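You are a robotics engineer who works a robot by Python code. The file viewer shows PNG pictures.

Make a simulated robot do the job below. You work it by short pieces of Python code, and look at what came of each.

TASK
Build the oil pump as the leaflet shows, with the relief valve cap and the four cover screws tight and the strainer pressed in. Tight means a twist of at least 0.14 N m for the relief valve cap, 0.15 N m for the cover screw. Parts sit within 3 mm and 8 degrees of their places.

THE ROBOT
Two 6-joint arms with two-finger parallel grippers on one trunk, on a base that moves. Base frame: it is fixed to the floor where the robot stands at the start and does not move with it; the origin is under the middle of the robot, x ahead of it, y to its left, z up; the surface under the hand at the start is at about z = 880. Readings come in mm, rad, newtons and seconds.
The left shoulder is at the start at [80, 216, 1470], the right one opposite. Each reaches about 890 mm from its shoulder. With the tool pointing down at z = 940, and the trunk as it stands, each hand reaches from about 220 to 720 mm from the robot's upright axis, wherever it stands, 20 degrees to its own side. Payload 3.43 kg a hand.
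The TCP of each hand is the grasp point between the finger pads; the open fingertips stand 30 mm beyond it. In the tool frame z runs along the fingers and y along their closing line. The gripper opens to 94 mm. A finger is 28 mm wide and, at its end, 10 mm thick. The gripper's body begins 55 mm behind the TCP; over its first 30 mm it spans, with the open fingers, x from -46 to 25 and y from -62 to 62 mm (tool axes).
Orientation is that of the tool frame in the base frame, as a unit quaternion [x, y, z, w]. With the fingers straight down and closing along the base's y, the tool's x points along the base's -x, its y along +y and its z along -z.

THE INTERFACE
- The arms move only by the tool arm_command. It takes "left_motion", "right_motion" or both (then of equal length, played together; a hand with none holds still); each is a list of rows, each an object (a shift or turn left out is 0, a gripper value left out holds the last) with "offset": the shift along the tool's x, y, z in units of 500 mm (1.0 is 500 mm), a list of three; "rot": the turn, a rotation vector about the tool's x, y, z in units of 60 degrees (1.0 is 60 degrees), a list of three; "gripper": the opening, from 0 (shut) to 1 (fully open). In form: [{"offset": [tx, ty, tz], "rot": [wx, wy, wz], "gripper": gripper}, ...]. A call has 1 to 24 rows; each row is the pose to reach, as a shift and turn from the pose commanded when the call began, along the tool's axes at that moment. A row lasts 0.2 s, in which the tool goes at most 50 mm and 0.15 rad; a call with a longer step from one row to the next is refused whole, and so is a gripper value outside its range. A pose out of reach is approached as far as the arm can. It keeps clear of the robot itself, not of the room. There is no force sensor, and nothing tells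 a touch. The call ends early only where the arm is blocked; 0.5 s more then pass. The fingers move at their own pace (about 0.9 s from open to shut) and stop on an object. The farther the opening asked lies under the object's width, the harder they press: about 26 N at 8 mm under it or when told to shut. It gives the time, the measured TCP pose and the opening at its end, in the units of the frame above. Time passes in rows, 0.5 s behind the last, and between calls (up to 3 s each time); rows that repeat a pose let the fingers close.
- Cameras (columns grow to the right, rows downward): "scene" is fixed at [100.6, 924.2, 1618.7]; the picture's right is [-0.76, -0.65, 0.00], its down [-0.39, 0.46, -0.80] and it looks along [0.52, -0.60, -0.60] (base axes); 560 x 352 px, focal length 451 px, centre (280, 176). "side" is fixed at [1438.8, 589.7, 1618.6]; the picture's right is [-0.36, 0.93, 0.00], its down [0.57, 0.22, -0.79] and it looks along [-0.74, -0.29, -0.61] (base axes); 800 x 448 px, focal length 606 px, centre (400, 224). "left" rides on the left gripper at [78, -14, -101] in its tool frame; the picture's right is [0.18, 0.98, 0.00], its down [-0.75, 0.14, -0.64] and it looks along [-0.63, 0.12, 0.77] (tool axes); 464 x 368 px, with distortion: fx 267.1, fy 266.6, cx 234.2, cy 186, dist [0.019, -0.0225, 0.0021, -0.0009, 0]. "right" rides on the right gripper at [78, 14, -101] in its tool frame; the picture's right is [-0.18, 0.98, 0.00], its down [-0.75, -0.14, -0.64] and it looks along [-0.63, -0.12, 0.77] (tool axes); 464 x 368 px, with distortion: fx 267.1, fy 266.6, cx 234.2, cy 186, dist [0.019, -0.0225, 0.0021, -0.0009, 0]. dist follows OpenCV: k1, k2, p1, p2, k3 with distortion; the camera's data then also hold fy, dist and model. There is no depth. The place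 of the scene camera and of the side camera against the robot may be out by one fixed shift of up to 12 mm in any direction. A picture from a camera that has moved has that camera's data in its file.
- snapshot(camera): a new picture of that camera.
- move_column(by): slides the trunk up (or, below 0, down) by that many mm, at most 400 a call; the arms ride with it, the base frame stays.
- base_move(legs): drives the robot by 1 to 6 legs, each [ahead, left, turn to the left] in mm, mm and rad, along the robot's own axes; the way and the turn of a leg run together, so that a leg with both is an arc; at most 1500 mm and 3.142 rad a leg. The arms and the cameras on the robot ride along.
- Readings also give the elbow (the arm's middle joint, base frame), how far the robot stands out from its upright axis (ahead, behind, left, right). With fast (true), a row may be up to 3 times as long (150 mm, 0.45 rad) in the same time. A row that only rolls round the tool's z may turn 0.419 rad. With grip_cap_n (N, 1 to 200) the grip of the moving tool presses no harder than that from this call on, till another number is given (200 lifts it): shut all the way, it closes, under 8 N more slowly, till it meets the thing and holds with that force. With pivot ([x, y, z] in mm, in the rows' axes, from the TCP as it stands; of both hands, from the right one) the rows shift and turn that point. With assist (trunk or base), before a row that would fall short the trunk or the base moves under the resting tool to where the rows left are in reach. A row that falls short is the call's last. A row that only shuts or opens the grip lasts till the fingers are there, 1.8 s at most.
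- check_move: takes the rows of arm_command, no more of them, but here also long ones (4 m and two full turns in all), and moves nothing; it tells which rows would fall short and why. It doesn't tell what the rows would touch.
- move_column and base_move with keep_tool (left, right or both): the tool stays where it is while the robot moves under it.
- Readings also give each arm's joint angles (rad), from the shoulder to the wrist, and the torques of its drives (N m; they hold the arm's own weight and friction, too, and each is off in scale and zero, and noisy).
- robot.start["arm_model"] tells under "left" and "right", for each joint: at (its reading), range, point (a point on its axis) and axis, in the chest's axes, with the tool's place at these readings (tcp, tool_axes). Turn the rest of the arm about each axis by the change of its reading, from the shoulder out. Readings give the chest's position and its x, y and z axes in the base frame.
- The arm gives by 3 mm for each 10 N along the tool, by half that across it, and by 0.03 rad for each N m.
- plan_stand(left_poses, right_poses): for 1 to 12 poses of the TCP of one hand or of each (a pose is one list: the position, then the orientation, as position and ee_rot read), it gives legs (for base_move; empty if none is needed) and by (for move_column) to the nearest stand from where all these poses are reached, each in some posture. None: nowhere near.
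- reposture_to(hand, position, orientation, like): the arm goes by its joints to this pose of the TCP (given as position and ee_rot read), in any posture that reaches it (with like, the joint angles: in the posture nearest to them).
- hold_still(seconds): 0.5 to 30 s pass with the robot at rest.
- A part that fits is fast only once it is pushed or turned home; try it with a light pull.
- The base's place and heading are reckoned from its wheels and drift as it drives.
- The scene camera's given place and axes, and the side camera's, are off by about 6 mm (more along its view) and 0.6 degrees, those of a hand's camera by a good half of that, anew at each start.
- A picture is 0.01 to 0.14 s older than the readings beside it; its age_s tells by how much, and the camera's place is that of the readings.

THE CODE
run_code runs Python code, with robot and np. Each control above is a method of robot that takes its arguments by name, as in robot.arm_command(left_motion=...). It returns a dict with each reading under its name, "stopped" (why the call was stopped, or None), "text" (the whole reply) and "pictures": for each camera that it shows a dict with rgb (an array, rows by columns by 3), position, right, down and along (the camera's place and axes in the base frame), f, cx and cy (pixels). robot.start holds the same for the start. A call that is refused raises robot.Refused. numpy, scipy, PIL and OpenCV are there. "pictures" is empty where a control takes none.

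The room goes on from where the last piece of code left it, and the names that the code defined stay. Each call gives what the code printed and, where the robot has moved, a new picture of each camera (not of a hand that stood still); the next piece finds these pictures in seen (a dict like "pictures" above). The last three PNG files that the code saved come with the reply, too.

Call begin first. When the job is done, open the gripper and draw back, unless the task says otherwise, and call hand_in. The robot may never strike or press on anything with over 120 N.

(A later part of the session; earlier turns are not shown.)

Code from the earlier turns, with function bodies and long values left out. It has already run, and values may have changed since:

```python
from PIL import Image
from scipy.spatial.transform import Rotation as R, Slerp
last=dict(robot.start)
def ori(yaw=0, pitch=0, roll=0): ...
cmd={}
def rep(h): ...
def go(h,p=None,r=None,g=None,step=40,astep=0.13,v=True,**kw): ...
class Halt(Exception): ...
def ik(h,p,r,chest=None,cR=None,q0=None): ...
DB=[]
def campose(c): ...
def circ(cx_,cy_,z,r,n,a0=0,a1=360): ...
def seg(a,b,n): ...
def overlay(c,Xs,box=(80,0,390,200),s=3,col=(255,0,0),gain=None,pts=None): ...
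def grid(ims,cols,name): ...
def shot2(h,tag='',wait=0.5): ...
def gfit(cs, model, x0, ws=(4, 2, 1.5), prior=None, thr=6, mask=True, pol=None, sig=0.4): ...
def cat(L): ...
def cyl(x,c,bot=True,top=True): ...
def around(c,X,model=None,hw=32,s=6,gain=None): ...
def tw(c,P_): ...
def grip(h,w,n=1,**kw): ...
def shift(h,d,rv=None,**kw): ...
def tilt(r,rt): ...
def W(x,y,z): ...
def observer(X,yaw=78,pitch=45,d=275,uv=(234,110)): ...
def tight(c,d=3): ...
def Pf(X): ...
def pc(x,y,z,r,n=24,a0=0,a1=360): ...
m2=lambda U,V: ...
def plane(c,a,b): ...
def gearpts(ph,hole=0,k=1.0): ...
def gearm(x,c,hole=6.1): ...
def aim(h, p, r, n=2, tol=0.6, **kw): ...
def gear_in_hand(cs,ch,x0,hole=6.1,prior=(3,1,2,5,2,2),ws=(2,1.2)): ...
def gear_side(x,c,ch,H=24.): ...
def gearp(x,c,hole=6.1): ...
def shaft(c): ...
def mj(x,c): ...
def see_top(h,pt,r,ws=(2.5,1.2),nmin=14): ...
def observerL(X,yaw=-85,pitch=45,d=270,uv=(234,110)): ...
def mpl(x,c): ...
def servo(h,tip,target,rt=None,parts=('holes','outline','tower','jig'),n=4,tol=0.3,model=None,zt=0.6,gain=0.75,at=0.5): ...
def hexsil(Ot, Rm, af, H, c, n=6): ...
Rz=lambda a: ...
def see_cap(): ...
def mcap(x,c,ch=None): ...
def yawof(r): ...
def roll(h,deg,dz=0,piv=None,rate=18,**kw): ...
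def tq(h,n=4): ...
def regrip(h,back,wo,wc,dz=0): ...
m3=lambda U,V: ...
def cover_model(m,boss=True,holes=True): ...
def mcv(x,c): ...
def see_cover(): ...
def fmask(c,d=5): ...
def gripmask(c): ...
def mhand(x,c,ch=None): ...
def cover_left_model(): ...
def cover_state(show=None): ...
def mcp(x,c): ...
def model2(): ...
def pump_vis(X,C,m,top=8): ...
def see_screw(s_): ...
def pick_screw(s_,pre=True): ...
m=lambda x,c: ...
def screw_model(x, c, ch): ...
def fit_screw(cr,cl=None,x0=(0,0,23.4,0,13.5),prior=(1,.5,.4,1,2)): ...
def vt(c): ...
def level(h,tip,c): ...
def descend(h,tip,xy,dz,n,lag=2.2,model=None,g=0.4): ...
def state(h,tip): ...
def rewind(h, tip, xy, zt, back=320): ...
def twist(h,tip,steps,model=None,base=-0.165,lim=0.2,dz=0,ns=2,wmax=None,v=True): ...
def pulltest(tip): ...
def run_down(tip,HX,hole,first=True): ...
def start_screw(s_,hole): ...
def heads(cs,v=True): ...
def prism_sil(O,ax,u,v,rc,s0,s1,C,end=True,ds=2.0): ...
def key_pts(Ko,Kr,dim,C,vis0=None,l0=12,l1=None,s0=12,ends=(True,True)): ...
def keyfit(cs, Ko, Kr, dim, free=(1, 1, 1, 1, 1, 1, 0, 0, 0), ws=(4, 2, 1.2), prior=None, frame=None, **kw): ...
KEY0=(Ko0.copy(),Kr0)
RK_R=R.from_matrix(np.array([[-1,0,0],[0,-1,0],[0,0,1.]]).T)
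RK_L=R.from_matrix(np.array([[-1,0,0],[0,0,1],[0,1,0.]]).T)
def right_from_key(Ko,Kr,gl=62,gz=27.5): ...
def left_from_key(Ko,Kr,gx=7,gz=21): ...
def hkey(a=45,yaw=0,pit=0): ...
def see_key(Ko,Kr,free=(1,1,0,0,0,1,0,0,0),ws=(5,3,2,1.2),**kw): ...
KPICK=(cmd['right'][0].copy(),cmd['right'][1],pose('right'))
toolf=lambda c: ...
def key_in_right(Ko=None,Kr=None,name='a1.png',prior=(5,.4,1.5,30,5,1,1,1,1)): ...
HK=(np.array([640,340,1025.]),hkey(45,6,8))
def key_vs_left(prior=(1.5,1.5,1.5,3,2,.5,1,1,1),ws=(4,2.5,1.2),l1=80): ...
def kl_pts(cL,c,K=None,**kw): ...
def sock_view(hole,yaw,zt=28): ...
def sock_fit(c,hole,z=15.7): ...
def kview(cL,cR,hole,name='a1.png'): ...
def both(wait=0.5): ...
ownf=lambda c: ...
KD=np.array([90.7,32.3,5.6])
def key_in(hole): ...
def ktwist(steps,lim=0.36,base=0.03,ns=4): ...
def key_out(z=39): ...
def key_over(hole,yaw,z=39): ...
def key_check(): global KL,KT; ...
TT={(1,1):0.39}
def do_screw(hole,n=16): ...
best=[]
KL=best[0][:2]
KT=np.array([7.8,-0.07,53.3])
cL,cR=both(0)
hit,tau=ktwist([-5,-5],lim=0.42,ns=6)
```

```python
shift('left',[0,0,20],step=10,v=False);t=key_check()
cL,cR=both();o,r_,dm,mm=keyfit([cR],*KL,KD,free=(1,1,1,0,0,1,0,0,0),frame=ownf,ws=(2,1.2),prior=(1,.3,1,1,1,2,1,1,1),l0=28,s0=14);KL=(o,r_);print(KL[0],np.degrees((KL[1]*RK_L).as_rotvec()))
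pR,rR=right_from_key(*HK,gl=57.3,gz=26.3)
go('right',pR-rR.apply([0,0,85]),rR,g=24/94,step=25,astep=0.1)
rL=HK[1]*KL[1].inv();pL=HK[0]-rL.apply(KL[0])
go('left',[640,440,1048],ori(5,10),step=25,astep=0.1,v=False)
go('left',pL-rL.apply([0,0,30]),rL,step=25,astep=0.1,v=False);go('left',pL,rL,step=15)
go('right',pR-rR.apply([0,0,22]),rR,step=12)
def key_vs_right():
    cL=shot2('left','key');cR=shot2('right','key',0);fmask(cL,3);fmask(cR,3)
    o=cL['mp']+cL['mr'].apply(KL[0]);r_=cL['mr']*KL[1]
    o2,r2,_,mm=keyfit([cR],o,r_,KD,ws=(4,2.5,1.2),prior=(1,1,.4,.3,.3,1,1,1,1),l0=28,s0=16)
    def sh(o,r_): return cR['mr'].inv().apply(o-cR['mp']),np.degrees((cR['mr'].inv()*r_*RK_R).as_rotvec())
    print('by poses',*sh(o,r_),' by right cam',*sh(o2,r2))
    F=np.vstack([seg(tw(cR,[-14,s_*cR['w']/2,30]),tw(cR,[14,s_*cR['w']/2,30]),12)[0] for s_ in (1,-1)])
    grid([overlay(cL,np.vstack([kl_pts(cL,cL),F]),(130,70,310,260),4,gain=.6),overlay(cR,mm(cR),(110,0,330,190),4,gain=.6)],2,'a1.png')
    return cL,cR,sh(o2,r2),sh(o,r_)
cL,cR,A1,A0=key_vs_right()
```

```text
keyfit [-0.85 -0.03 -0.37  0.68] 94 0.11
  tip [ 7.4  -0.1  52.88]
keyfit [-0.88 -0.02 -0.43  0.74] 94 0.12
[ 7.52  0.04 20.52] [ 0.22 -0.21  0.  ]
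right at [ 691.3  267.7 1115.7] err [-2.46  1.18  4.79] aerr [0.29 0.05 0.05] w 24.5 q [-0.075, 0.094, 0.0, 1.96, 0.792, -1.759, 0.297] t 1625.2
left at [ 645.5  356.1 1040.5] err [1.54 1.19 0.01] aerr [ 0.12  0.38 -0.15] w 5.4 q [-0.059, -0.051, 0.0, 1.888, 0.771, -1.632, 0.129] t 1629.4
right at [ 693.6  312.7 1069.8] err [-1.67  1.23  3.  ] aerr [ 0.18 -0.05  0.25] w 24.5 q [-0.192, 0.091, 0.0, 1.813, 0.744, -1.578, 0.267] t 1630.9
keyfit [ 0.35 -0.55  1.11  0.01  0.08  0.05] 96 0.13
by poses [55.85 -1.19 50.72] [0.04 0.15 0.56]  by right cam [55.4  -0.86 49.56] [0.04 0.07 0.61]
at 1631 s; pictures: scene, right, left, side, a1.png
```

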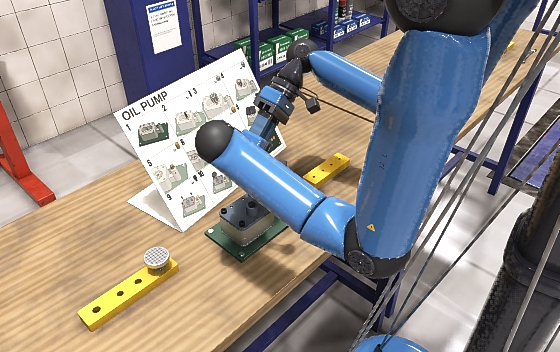

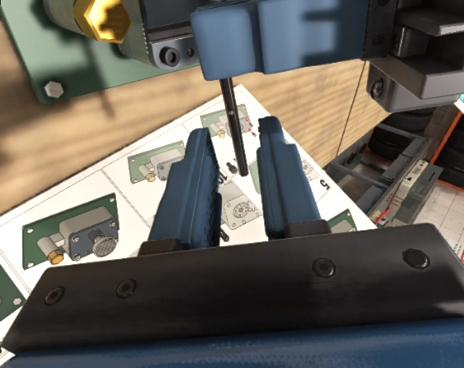

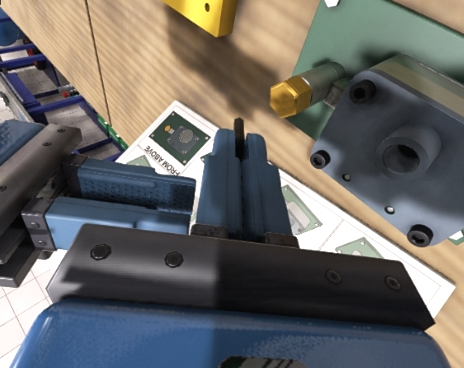

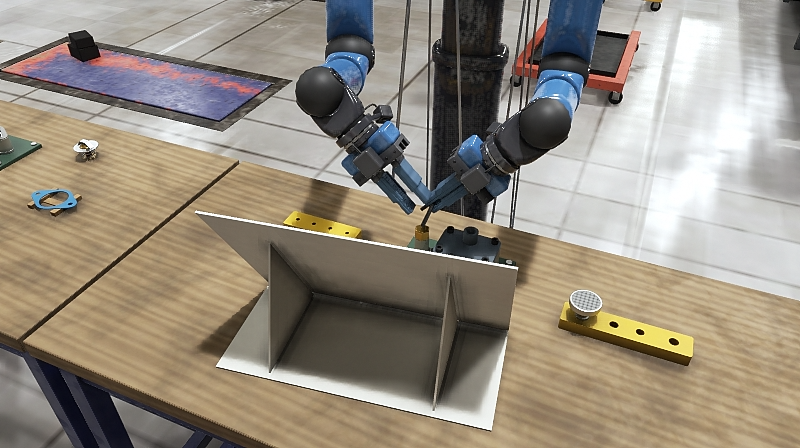

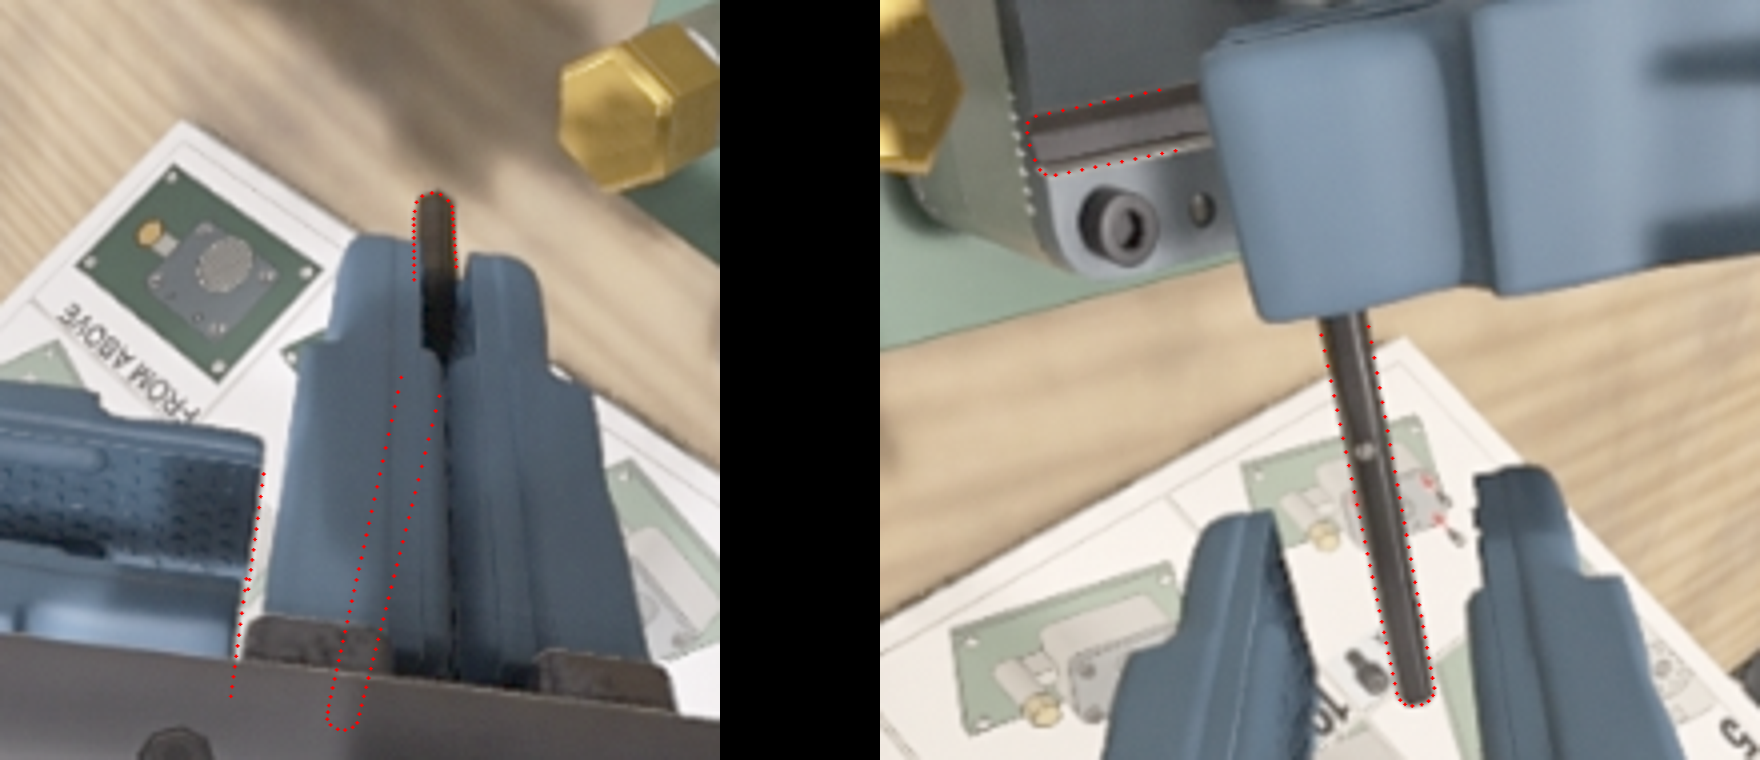

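```python
KRt=np.array([57.3,0,25.8])
go('right',None,cmd['right'][1]*R.from_rotvec([0,0,np.radians(0.55)]),v=False)
e=A0[0]-KRt;e[1]=A1[0][1];shift('right',cmd['right'][1].apply(e),g=17/94,step=6,v=False)
for i in range(4):
    cL,cR,A1,A0=key_vs_right();e=A0[0]-KRt;e[1]=A1[0][1]
    if abs(e[1])<0.45 and abs(e[2])<0.8 and abs(e[0])<2:break
    shift('right',cmd['right'][1].apply(e*0.65),step=6,v=False)
if abs(e[1])>1 or abs(e[2])>1.3: raise Halt('not lined up')
print(grip('right',10.5),grip('right',0))
if not 4.5<last['right_width']<7.2: raise Halt('no grip')
cL,cR,A1,A0=key_vs_right()
print(grip('left',24));shift('left',cmd['left'][1].apply([0,0,-30]),step=6,v=False);print(last['right_width'])
KR=(A0[0]*[1,0,1],RK_R.inv());cL=shot2('left','key');c,o,r_,im=key_in_right(*KR,prior=(2,.4,.7,5,1,1,1,1,1))
X0=key_pts(c['mp']+c['mr'].apply(o),c['mr']*r_,KD,campose(cL)[0])[0][0]
grid([overlay(cL,X0,(150,40,330,230),3.7,gain=.6),im],2,'a2.png')
```

```text
keyfit [-0.23 -0.78  0.15 -0.    0.05  0.02] 95 0.13
by poses [56.21 -0.52 26.25] [-0.45  0.09 -0.06]  by right cam [56.49 -0.92 25.59] [-0.44  0.04 -0.03]
keyfit [-0.62  0.17  1.14  0.02  0.06 -0.01] 93 0.15
by poses [56.9  -1.54 25.52] [-0.41  0.02 -0.06]  by right cam [57.34 -0.52 24.82] [-0.42 -0.04 -0.07]
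keyfit [ 0.08 -0.13  1.27  0.02  0.19 -0.01] 88 0.15
by poses [58.28 -0.43 25.93] [-0.42  0.09 -0.1 ]  by right cam [58.04  0.35 24.95] [-0.43 -0.09 -0.11]
10.4 5.8
keyfit [ 0.51 -0.36  0.09 -0.    0.01 -0.32] 45 0.19
by poses [58.78  0.1  26.35] [-0.44  0.12 -0.02]  by right cam [58.3  -0.17 26.05] [-0.44  0.11 -0.34]
24.4
5.8
keyfit [-0.42  0.55 -3.22  2.51  0.47  0.18] 86 0.13
in tool [58.36  0.55 23.13] [2.51 0.47 0.18] w 5.8
at 1641 s; pictures: scene, right, left, side, a1.png, a2.png
```

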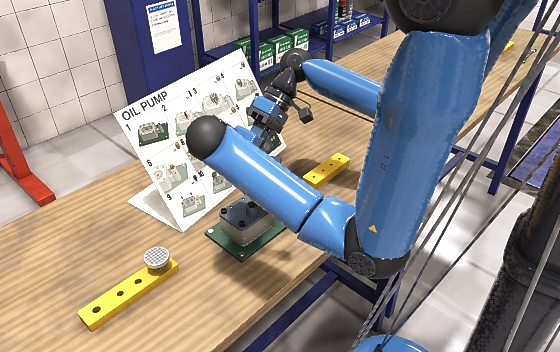

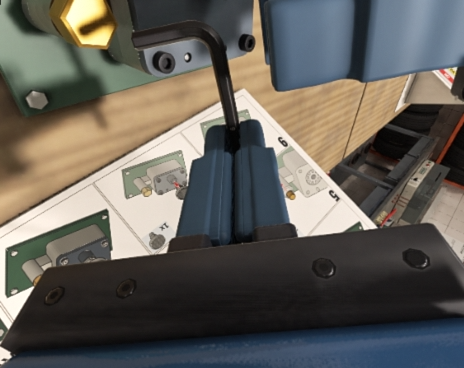

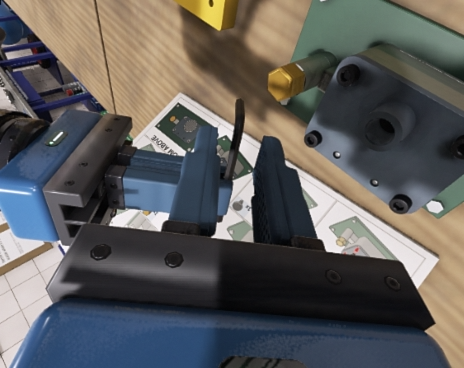

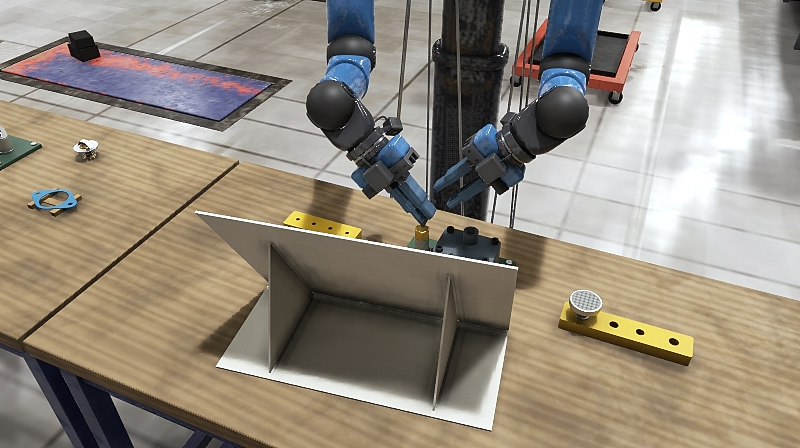

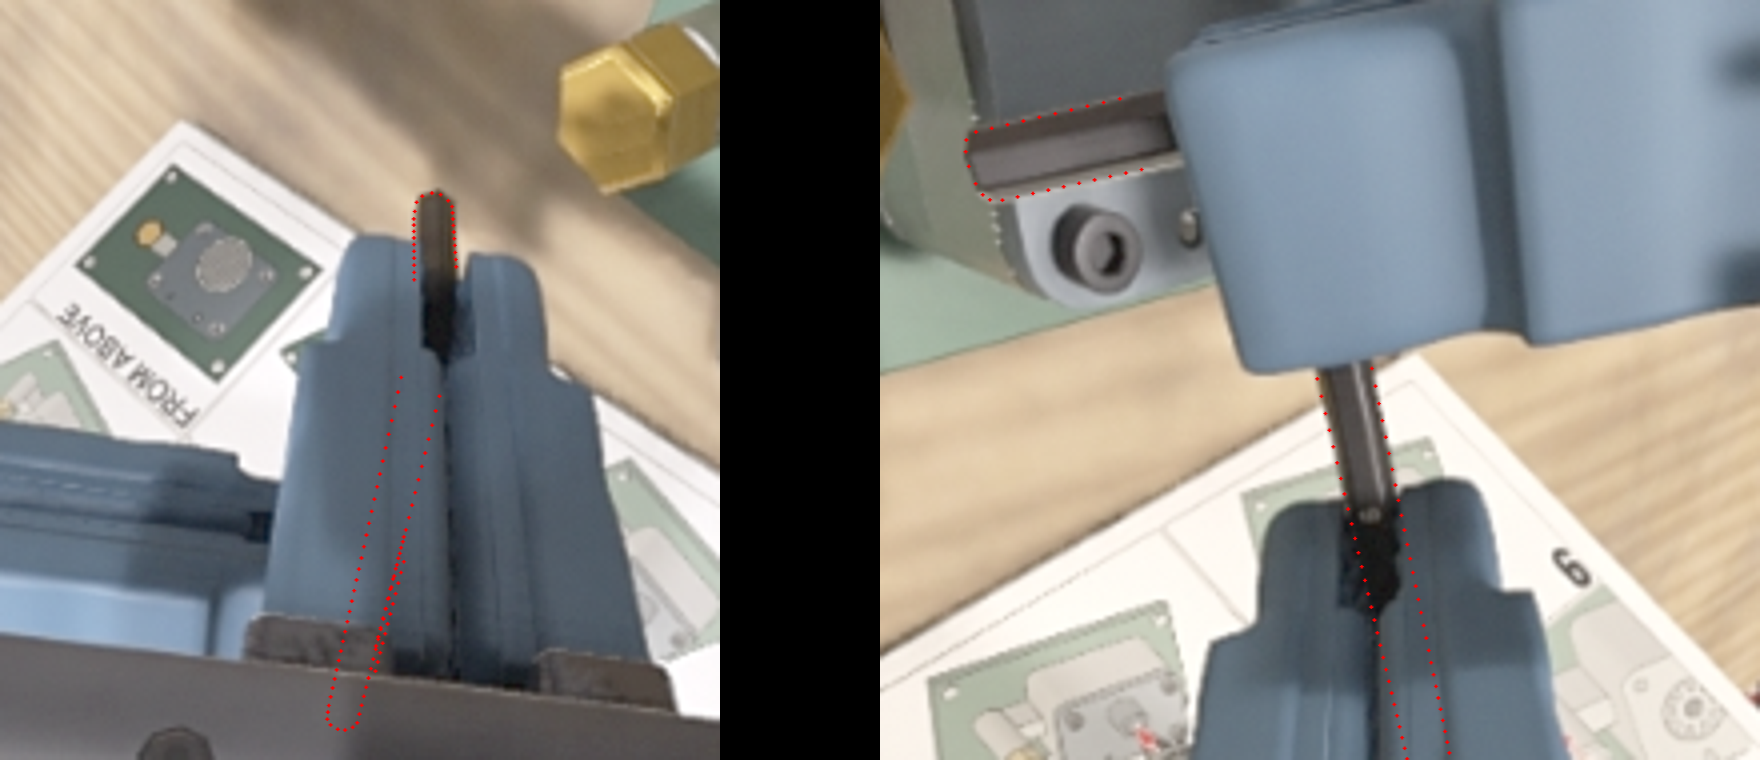

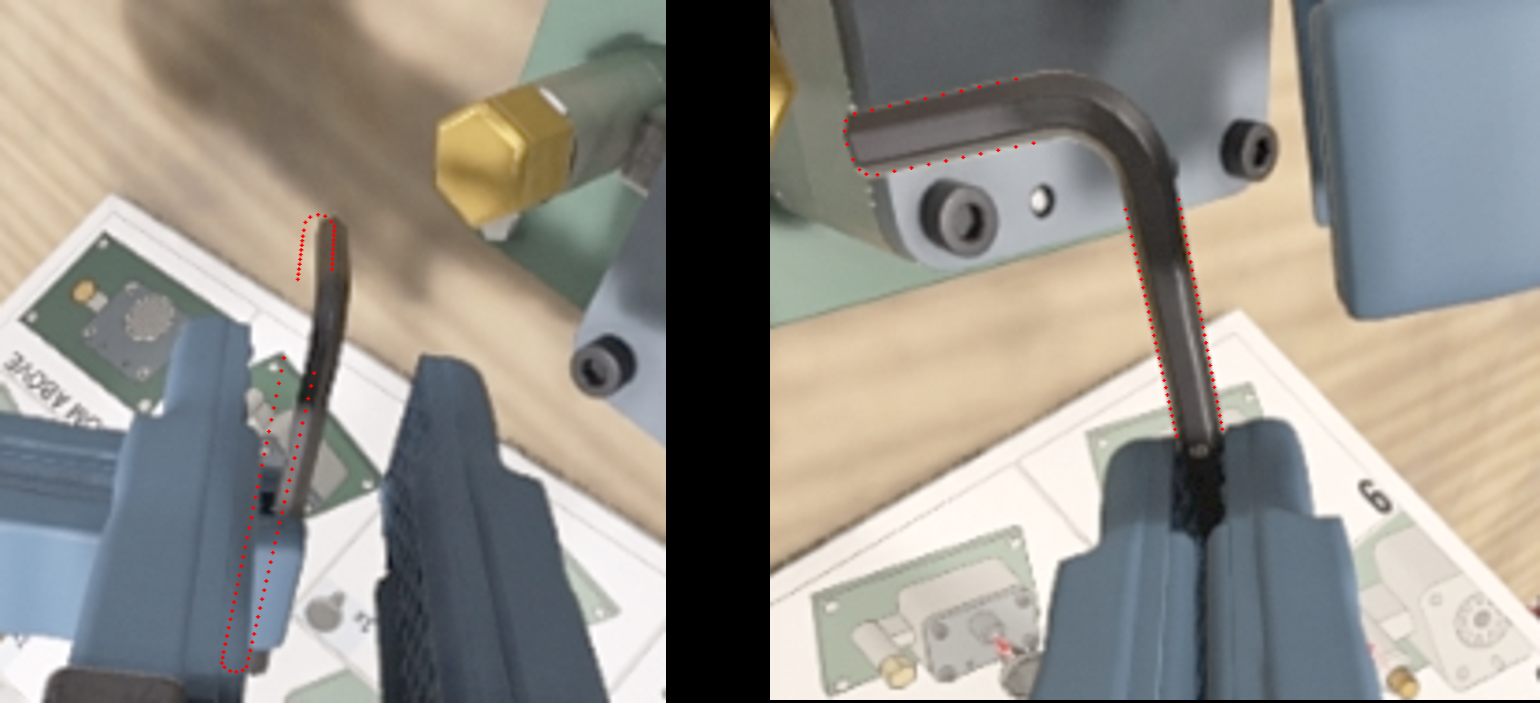

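```python
shift('left',cmd['left'][1].apply([0,0,-40]),step=15,v=False)
go('left',[640,520,1050],ori(-10,12),step=30,astep=0.1,v=False);go('left',[640,660,1040],ori(-10,12),g=1,v=False)
go('right',[680,200,1030],ori(0),step=25,astep=0.1,v=False)
go('right',[680,0,1020],ori(0),step=30,v=False)
go('right',[850,-45,1000],ori(0),step=30,v=False)
roll('right',-174.4,rate=12);rep('right')
KD=np.array([90.7,32.3,5.8])
pp=KPICK[0]+KPICK[1].apply([-1,0,0]);go('right',pp+[0,0,85],KPICK[1],step=20,v=False);go('right',pp+[0,0,15],KPICK[1],step=12)
c,o,r_,im=key_in_right(np.array([58.3,0,26.4]),prior=(2,.4,.3,3,.3,1,1,1,1));print('key world',c['mp']+c['mr'].apply(o),yawof(c['mr']*r_),'start',KEY0[0],yawof(KEY0[1]))
```

```text
right at [ 847.4  -44.1 1003.5] err [-2.6  0.9  3.5] aerr [-0.11 -0.01  0.13] w 5.8 q [0.29, 0.527, 0.0, 1.166, -0.002, -1.695, 2.861] t 1655.6
right at [879.    8.7 926.1] err [-3.21 -0.16  3.87] aerr [-0.13  0.22 -0.01] w 5.8 q [0.185, 0.693, 0.0, 0.625, -0.003, -1.321, 2.972] t 1658.4
keyfit [-0.29  0.31  0.01 -2.24 -0.09  0.59] 89 0.19
in tool [58.01  0.31 26.41] [-2.24 -0.09  0.59] w 5.8
key world [936.4   15.25 899.22] 4.839155537045102 start [936.52  14.36 883.66] 5.488147110541788
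at 1659 s; pictures: scene, right, left, side
```

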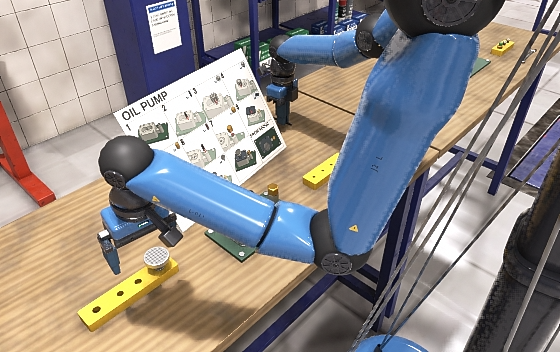

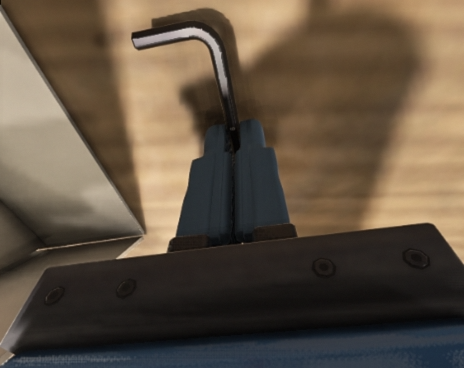

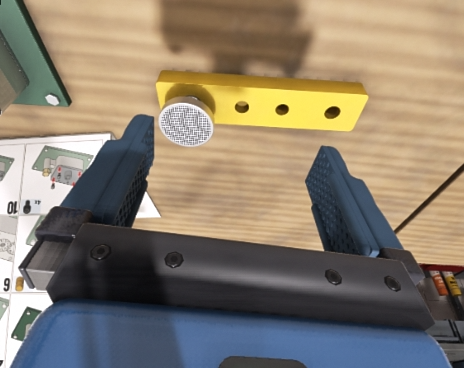

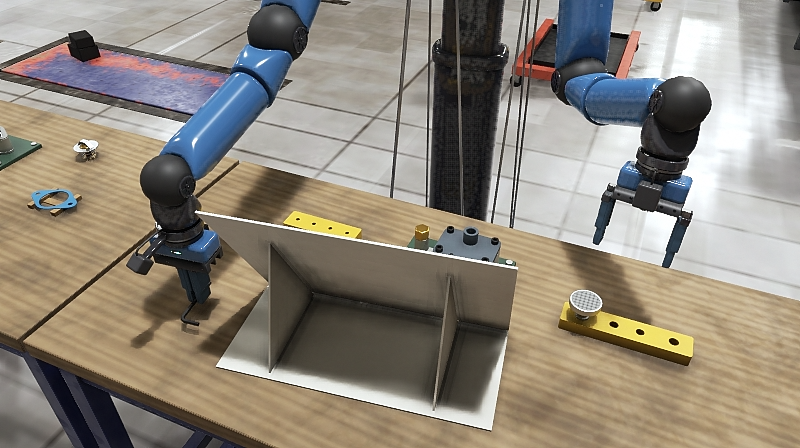

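```python
shift('right',[0,0,-12],step=4,v=False)
for i in range(5):
    c=shot2('right','key');print(c['mp'][2],last['right_joint torques'][1])
    if c['mp'][2]<910.7:break
    shift('right',[0,0,-min(1.5,c['mp'][2]-910.2)],v=False)
print(grip('right',9),grip('right',22));shift('right',[0,0,30],step=6,v=False)
c,o,r_,t=see_key(*KEY0)
shift('right',[0,0,55],step=20,v=False);go('right',[850,-45,1000],None,step=25,v=False);roll('right',174.4,rate=15)
go('right',[690,0,1015],ori(0),g=1,v=False)
```

```text
912.5346216053405 19.2
912.1835449360037 19.23
910.6323280936543 19.85
9.7 21.7
keyfit [-0.68 -0.18  0.47] 82 0.09
key [935.84  14.18 883.66] 5.0164553178421185 in tool [58.7   0.97 56.35] dyaw [ 0.13 -0.25 -0.4 ]
at 1673 s; pictures: scene, right, side, a1.png
```

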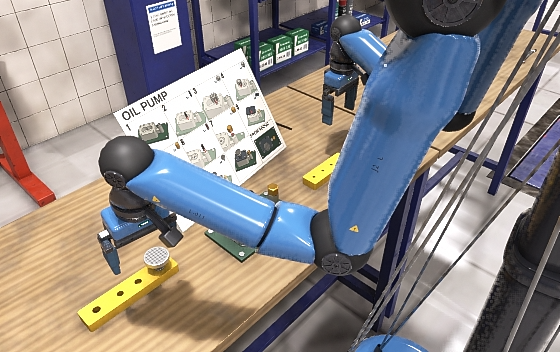

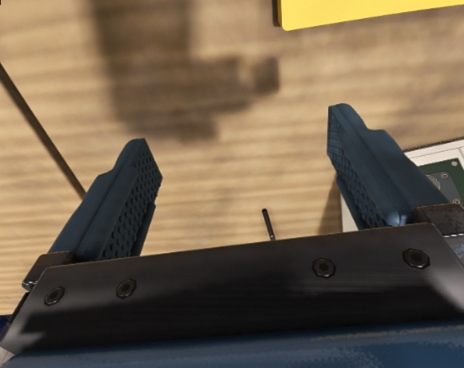

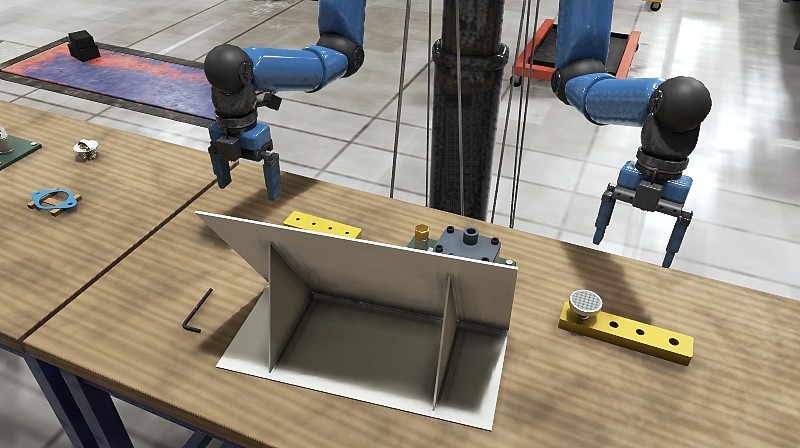

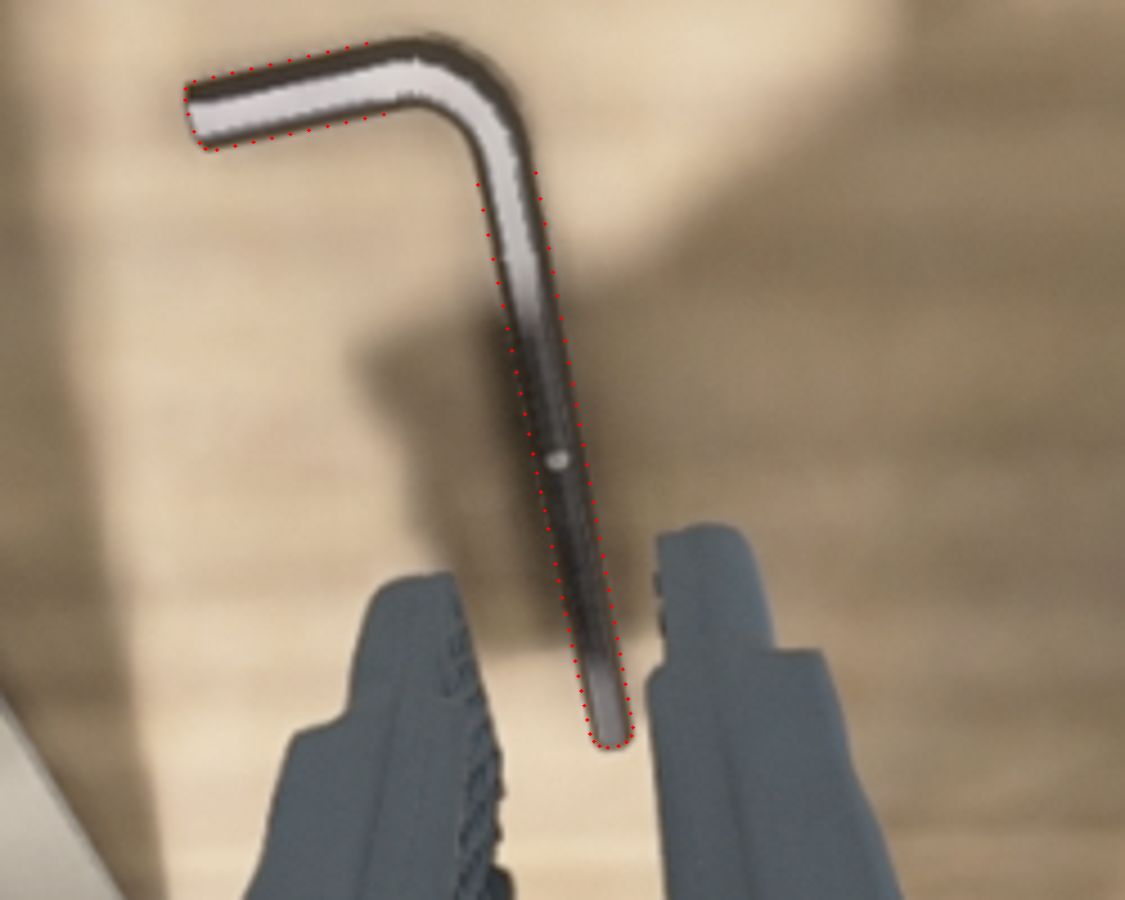

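```python
ST=[]
go('left',[690,630,1010],ori(-10,0),v=False);ST.append(shot2('left','str'))
p_,r_=observerL(np.array([696,615,915.]),-20,48,215,uv=(234,140));print(p_,[(p_+r_.apply([sx*14,sy*57,30])).round() for sx in(1,-1) for sy in (1,-1)])
go('left',p_+[0,0,40],r_,v=False);go('left',p_,r_,step=15);ST.append(shot2('left','str'))
go('left',p_+[0,0,50],r_,v=False)
p_,r_=observerL(np.array([696,615,915.]),-75,40,215,uv=(234,125));print(p_)
go('left',p_+[0,0,30],r_,v=False);go('left',p_,r_,step=15);ST.append(shot2('left','str'))
grid([around(c,np.array([696,615,915.]),np.zeros((1,3))+[696,615,930],hw=55,s=5,gain=.8) for c in ST],3,'a1.png')
```

```text
[624.76 637.6  952.56] [array([656., 687., 922.]), array([617., 580., 922.]), array([674., 680., 943.]), array([635., 573., 943.])]
left at [626.  638.8 952.1] err [ 1.24  1.2  -0.46] aerr [0.13 0.21 0.25] w 93.7 q [0.682, -0.162, 0.0, 1.702, 0.794, -1.232, -1.293] t 1678.3
[678.08 677.13 973.29]
left at [678.7 678.9 973.6] err [0.62 1.77 0.31] aerr [ 0.12  0.06 -0.14] w 93.7 q [0.614, 0.4, 0.0, 1.127, 0.635, -1.826, -1.963] t 1682.5
at 1683 s; pictures: scene, left, side, a1.png
```

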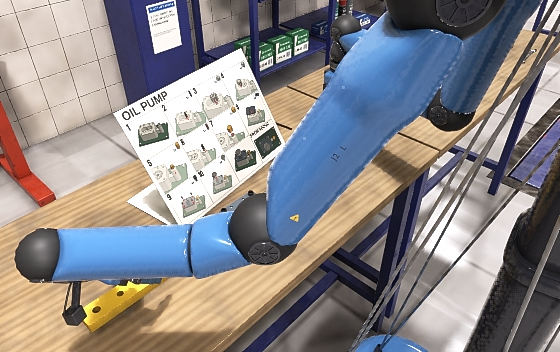

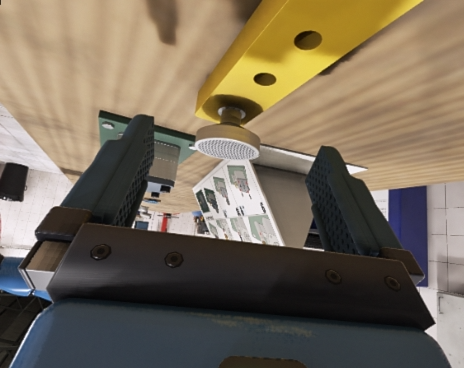

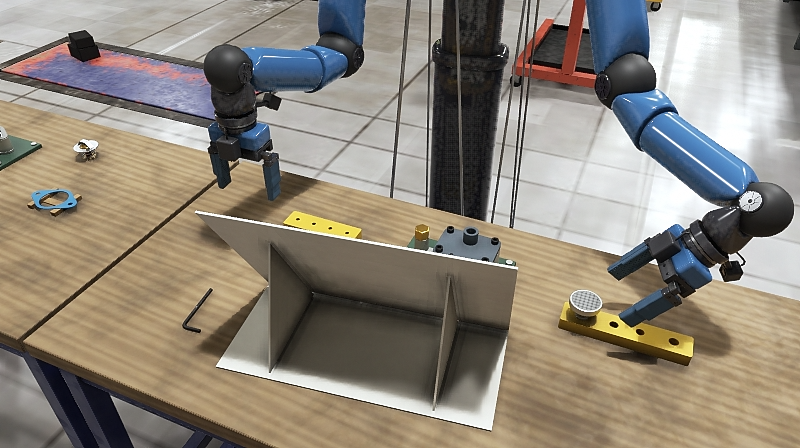

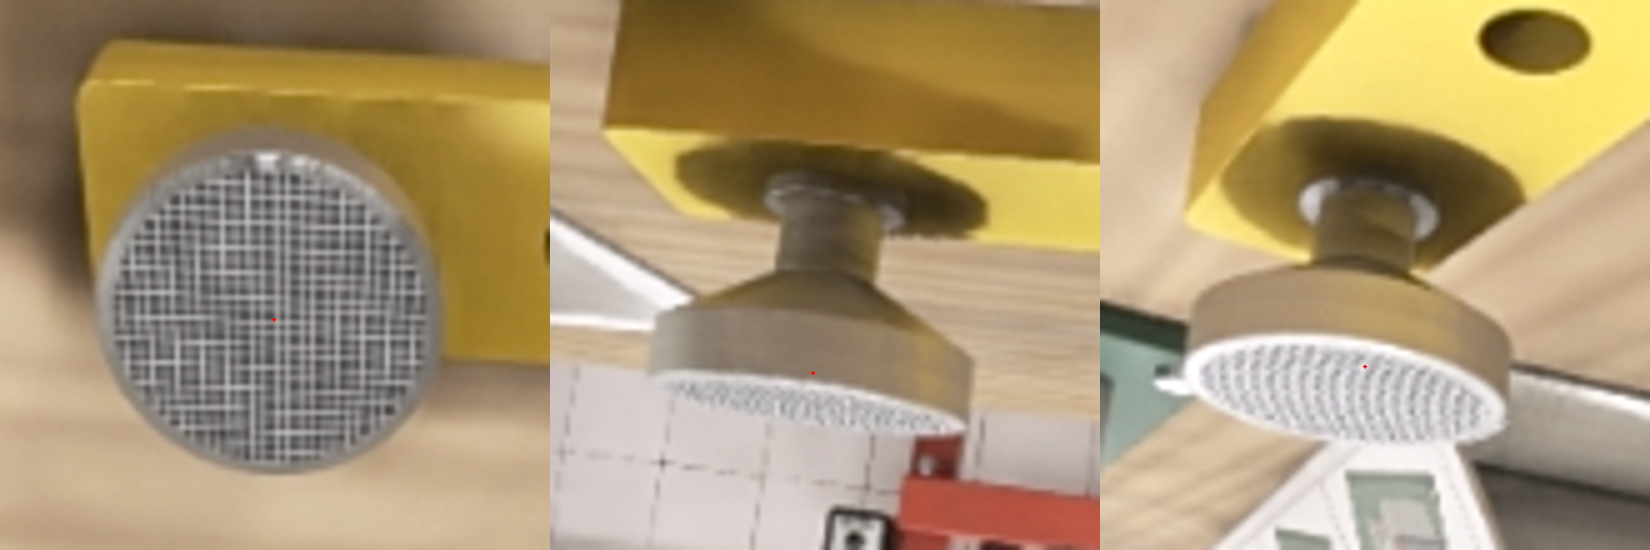

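```python
for c in ST: fmask(c,3)
def ring(c,x,y,z,r,n=24): return circ(x,y,z,r,n)
def head_m(x,c): return cat([cyl([x[0],x[1],x[2],x[3],x[4]],c,top=False),circ(x[0],x[1],x[3],x[2],36)])
xh,n,e=gfit(ST,head_m,[696,614,26,934,924],ws=(5,3,2,1.2));print(xh,n,e)
xn,n,e=gfit(ST[1:],lambda x,c:cyl([x[1],x[2],x[0],914,904],c,top=False,bot=False),[8,*xh[:2]],ws=(3,1.5),prior=(2,.5,.5));print('neck',xn,n,e)
xc,n,e=gfit(ST[1:],lambda x,c:cat([cyl([xh[0],xh[1],x[0],x[1],x[2]],c,top=False),cyl([xh[0],xh[1],x[0],x[1]+1,x[1]],c,top=False)]),[11,903.5,901.5],ws=(2,1.2),prior=(2,2,2));print('collar',xc,n,e)
grid([around(c,np.array([696,615,917.]),np.vstack([head_m(xh,c)[0],circ(*xh[:2],xc[1],xc[0],24)[0]]),hw=50,s=5.5,gain=.8) for c in ST],3,'a1.png')
print([k for k in DB][:0] if False else len(DB))
```

```text
[694.56 615.02  25.09 935.31 925.49] 175 0.28959637257293236
neck [  7.93 693.23 615.54] 35 0.11458986807530652
code15:9: RuntimeWarning: invalid value encountered in divide
  a=np.array(a,float);b=np.array(b,float);t=np.linspace(0,1,n)[:,None];return a+(b-a)*t,np.tile((b-a)/np.linalg.norm(b-a),(n,1))
collar [ 10.83 904.11 901.4 ] 83 0.24982975236680638
853
at 1683 s; pictures: a1.png
```

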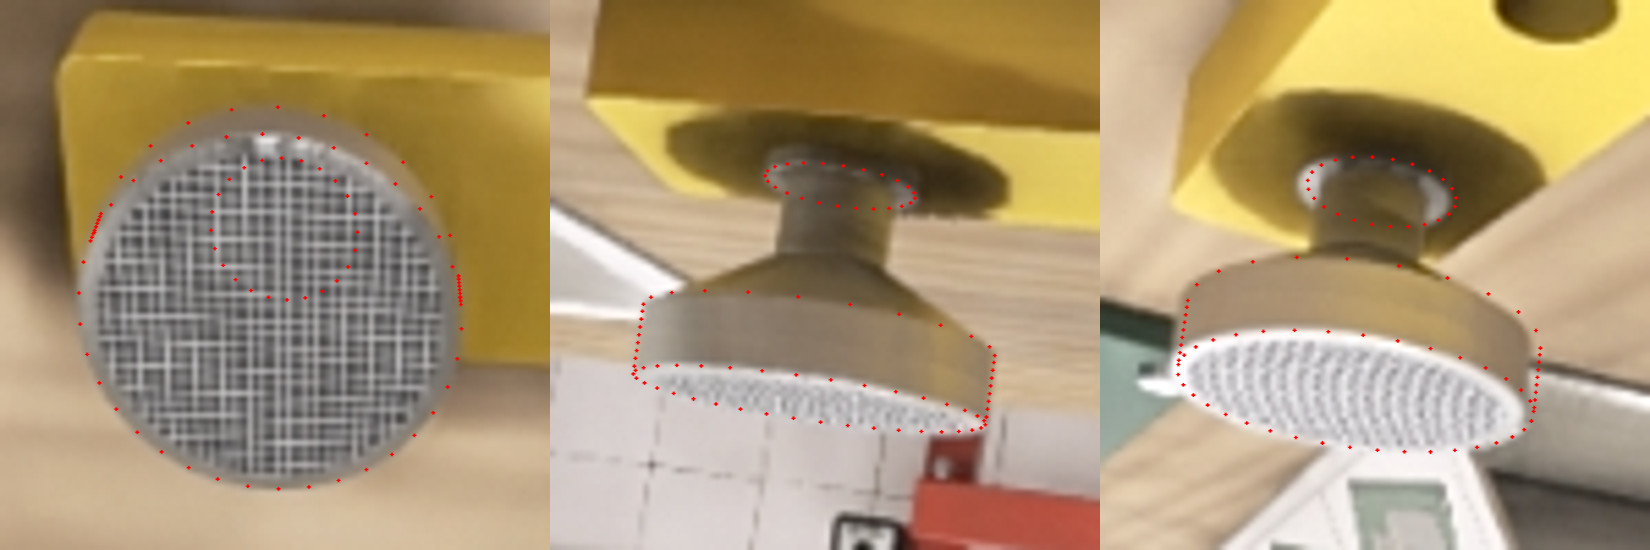

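```python
p_,r_=cmd['left'];go('left',p_+[0,0,45],r_,v=False)
go('left',[680,630,1010],ori(-20,8),g=72/94,v=False)
go('left',[xh[0],xh[1],990],ori(0),v=False)
def see_str():
    c=shot2('left','str');fmask(c,3)
    x,n,e=gfit([c],lambda x,k:head_m([x[0],x[1],25.05,935.3,925.5],k),xh[:2],ws=(3,2,1.2))
    t=c['mr'].inv().apply(np.r_[x,935.3]-c['mp']);print('head top in tool',t,'world',x,n,round(e,2))
    if n<25 or e>0.6: raise Halt('not seen')
    return c,t,x
c,t,x=see_str();shift('left',cmd['left'][1].apply(t-[0,0,36]),step=10,v=False)
c,t,x=see_str();shift('left',cmd['left'][1].apply(t-[0,0,19]),step=6,v=False)
for i in range(4):
    c,t,x=see_str();e=t-[0,0,16.5]
    if abs(e[0])<0.5 and abs(e[1])<0.5 and abs(e[2])<0.9: break
    shift('left',cmd['left'][1].apply(e*0.65),step=6,v=False)
Image.fromarray(overlay(c,head_m([*x,25.05,935.3,925.5],c)[0],(100,40,380,240),4,gain=.8)).save('a1.png')
```

```text
head top in tool [ 1.6  -0.98 55.14] world [693.53 615.47] 64 0.13
head top in tool [ 0.18  0.56 35.17] world [693.18 615.5 ] 63 0.12
head top in tool [ 0.23 -0.84 19.73] world [694.1  616.19] 64 0.11
head top in tool [-0.62 -0.15 18.06] world [693.98 615.87] 63 0.23
head top in tool [-0.14 -0.28 16.09] world [693.18 615.52] 63 0.12
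at 1692 s; pictures: scene, left, side, a1.png
```

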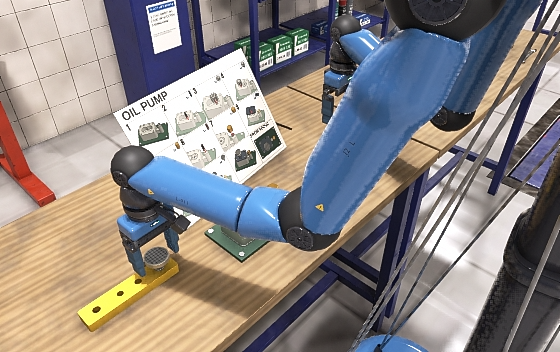

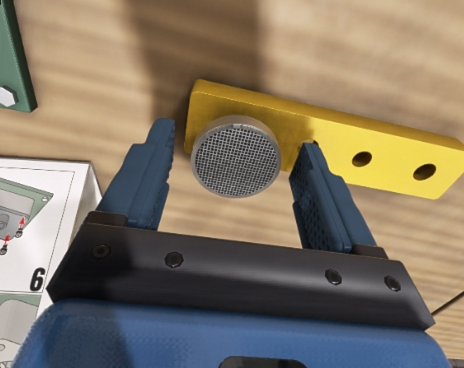

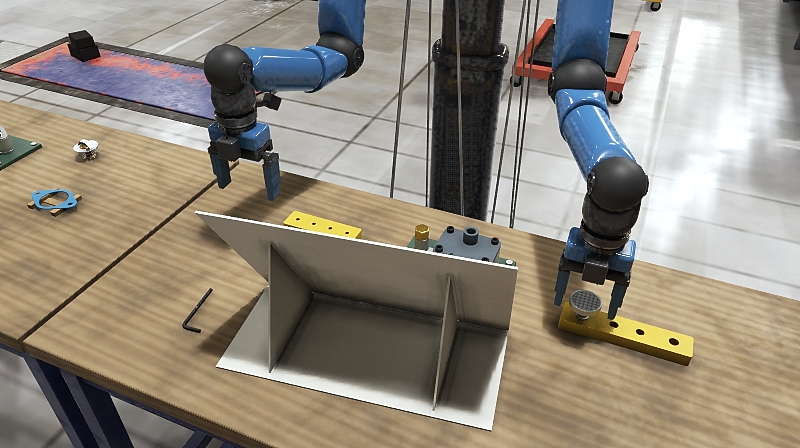

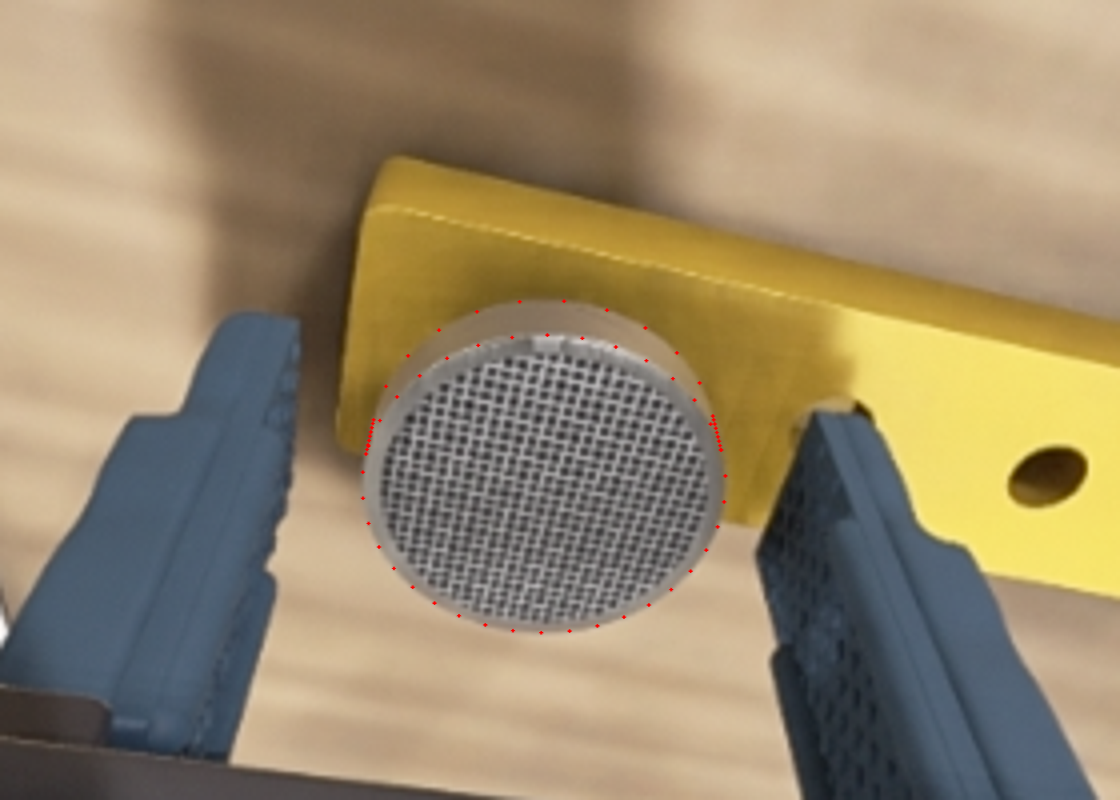

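```python
print(grip('left',56),grip('left',30));c1=shot2('left','str')
if not 46<last['left_width']<52: raise Halt('no grip')
shift('left',[0,0,6],step=3,v=False);print(tq('left',2).mean(0));shift('left',[0,0,26],step=5,v=False);shift('left',[0,0,50],step=15,v=False)
go('left',[660,560,1036],ori(0,1),step=20)
go('right',[640,200,1030],ori(20,15),v=False)
po,ro=observer(W(-17.5,0,38),62,52,275,uv=(234,120));print(Pf(po),[Pf(po+ro.apply([sx*14,sy*57,30])).round() for sx in(1,-1) for sy in (1,-1)])
go('right',po+[0,-30,15],ro,v=False);go('right',po,ro,step=15)
for z in (1035,1040,1045): print(z,ik('left',np.r_[W(-17.5,0,0)[:2],z],ori(0)))
cL,cR=both()
grid([overlay(cL,np.zeros((1,3)),(130,60,330,230),4,gain=.8),around(cR,tw(cL,[0,0,45]),tw(cL,np.array([[0,0,16.1],[0,0,50],[0,0,66.]])),hw=42,s=8,gain=.7)],2,'a1.png')
```

```text
55.9 48.8
[-0.65 12.66 -0.15  6.62  0.    0.05  0.03]
left at [ 661.1  562.4 1036.3] err [1.1 2.4 0.3] aerr [-0.   0.2  0. ] w 48.8 q [0.099, 0.131, 0.0, 1.857, 0.002, -1.974, -0.208] t 1699.8
[ -90.2  -126.19   96.31] [array([-135.,  -88.,   67.]), array([ -32., -138.,   67.]), array([-127.,  -72.,   89.]), array([ -25., -122.,   89.])]
right at [ 547.4  282.6 1038.9] err [-2.74  0.45  4.29] aerr [-0.4   0.   -0.01] w 94.0 q [-0.428, -0.518, 0.0, 2.197, 0.531, -0.925, -0.702] t 1704.7
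1035 (array([-0.32,  0.05,  1.95, -0.  , -2.  ,  0.21]), np.float64(1.843712601861015e-11))
1040 (array([-0.32,  0.05,  1.96, -0.  , -2.01,  0.21]), np.float64(2.4877727567440013))
1045 (array([-0.32,  0.05,  1.97, -0.  , -2.01,  0.21]), np.float64(6.067703922663674))
at 1705 s; pictures: scene, right, left, side, a1.png
```

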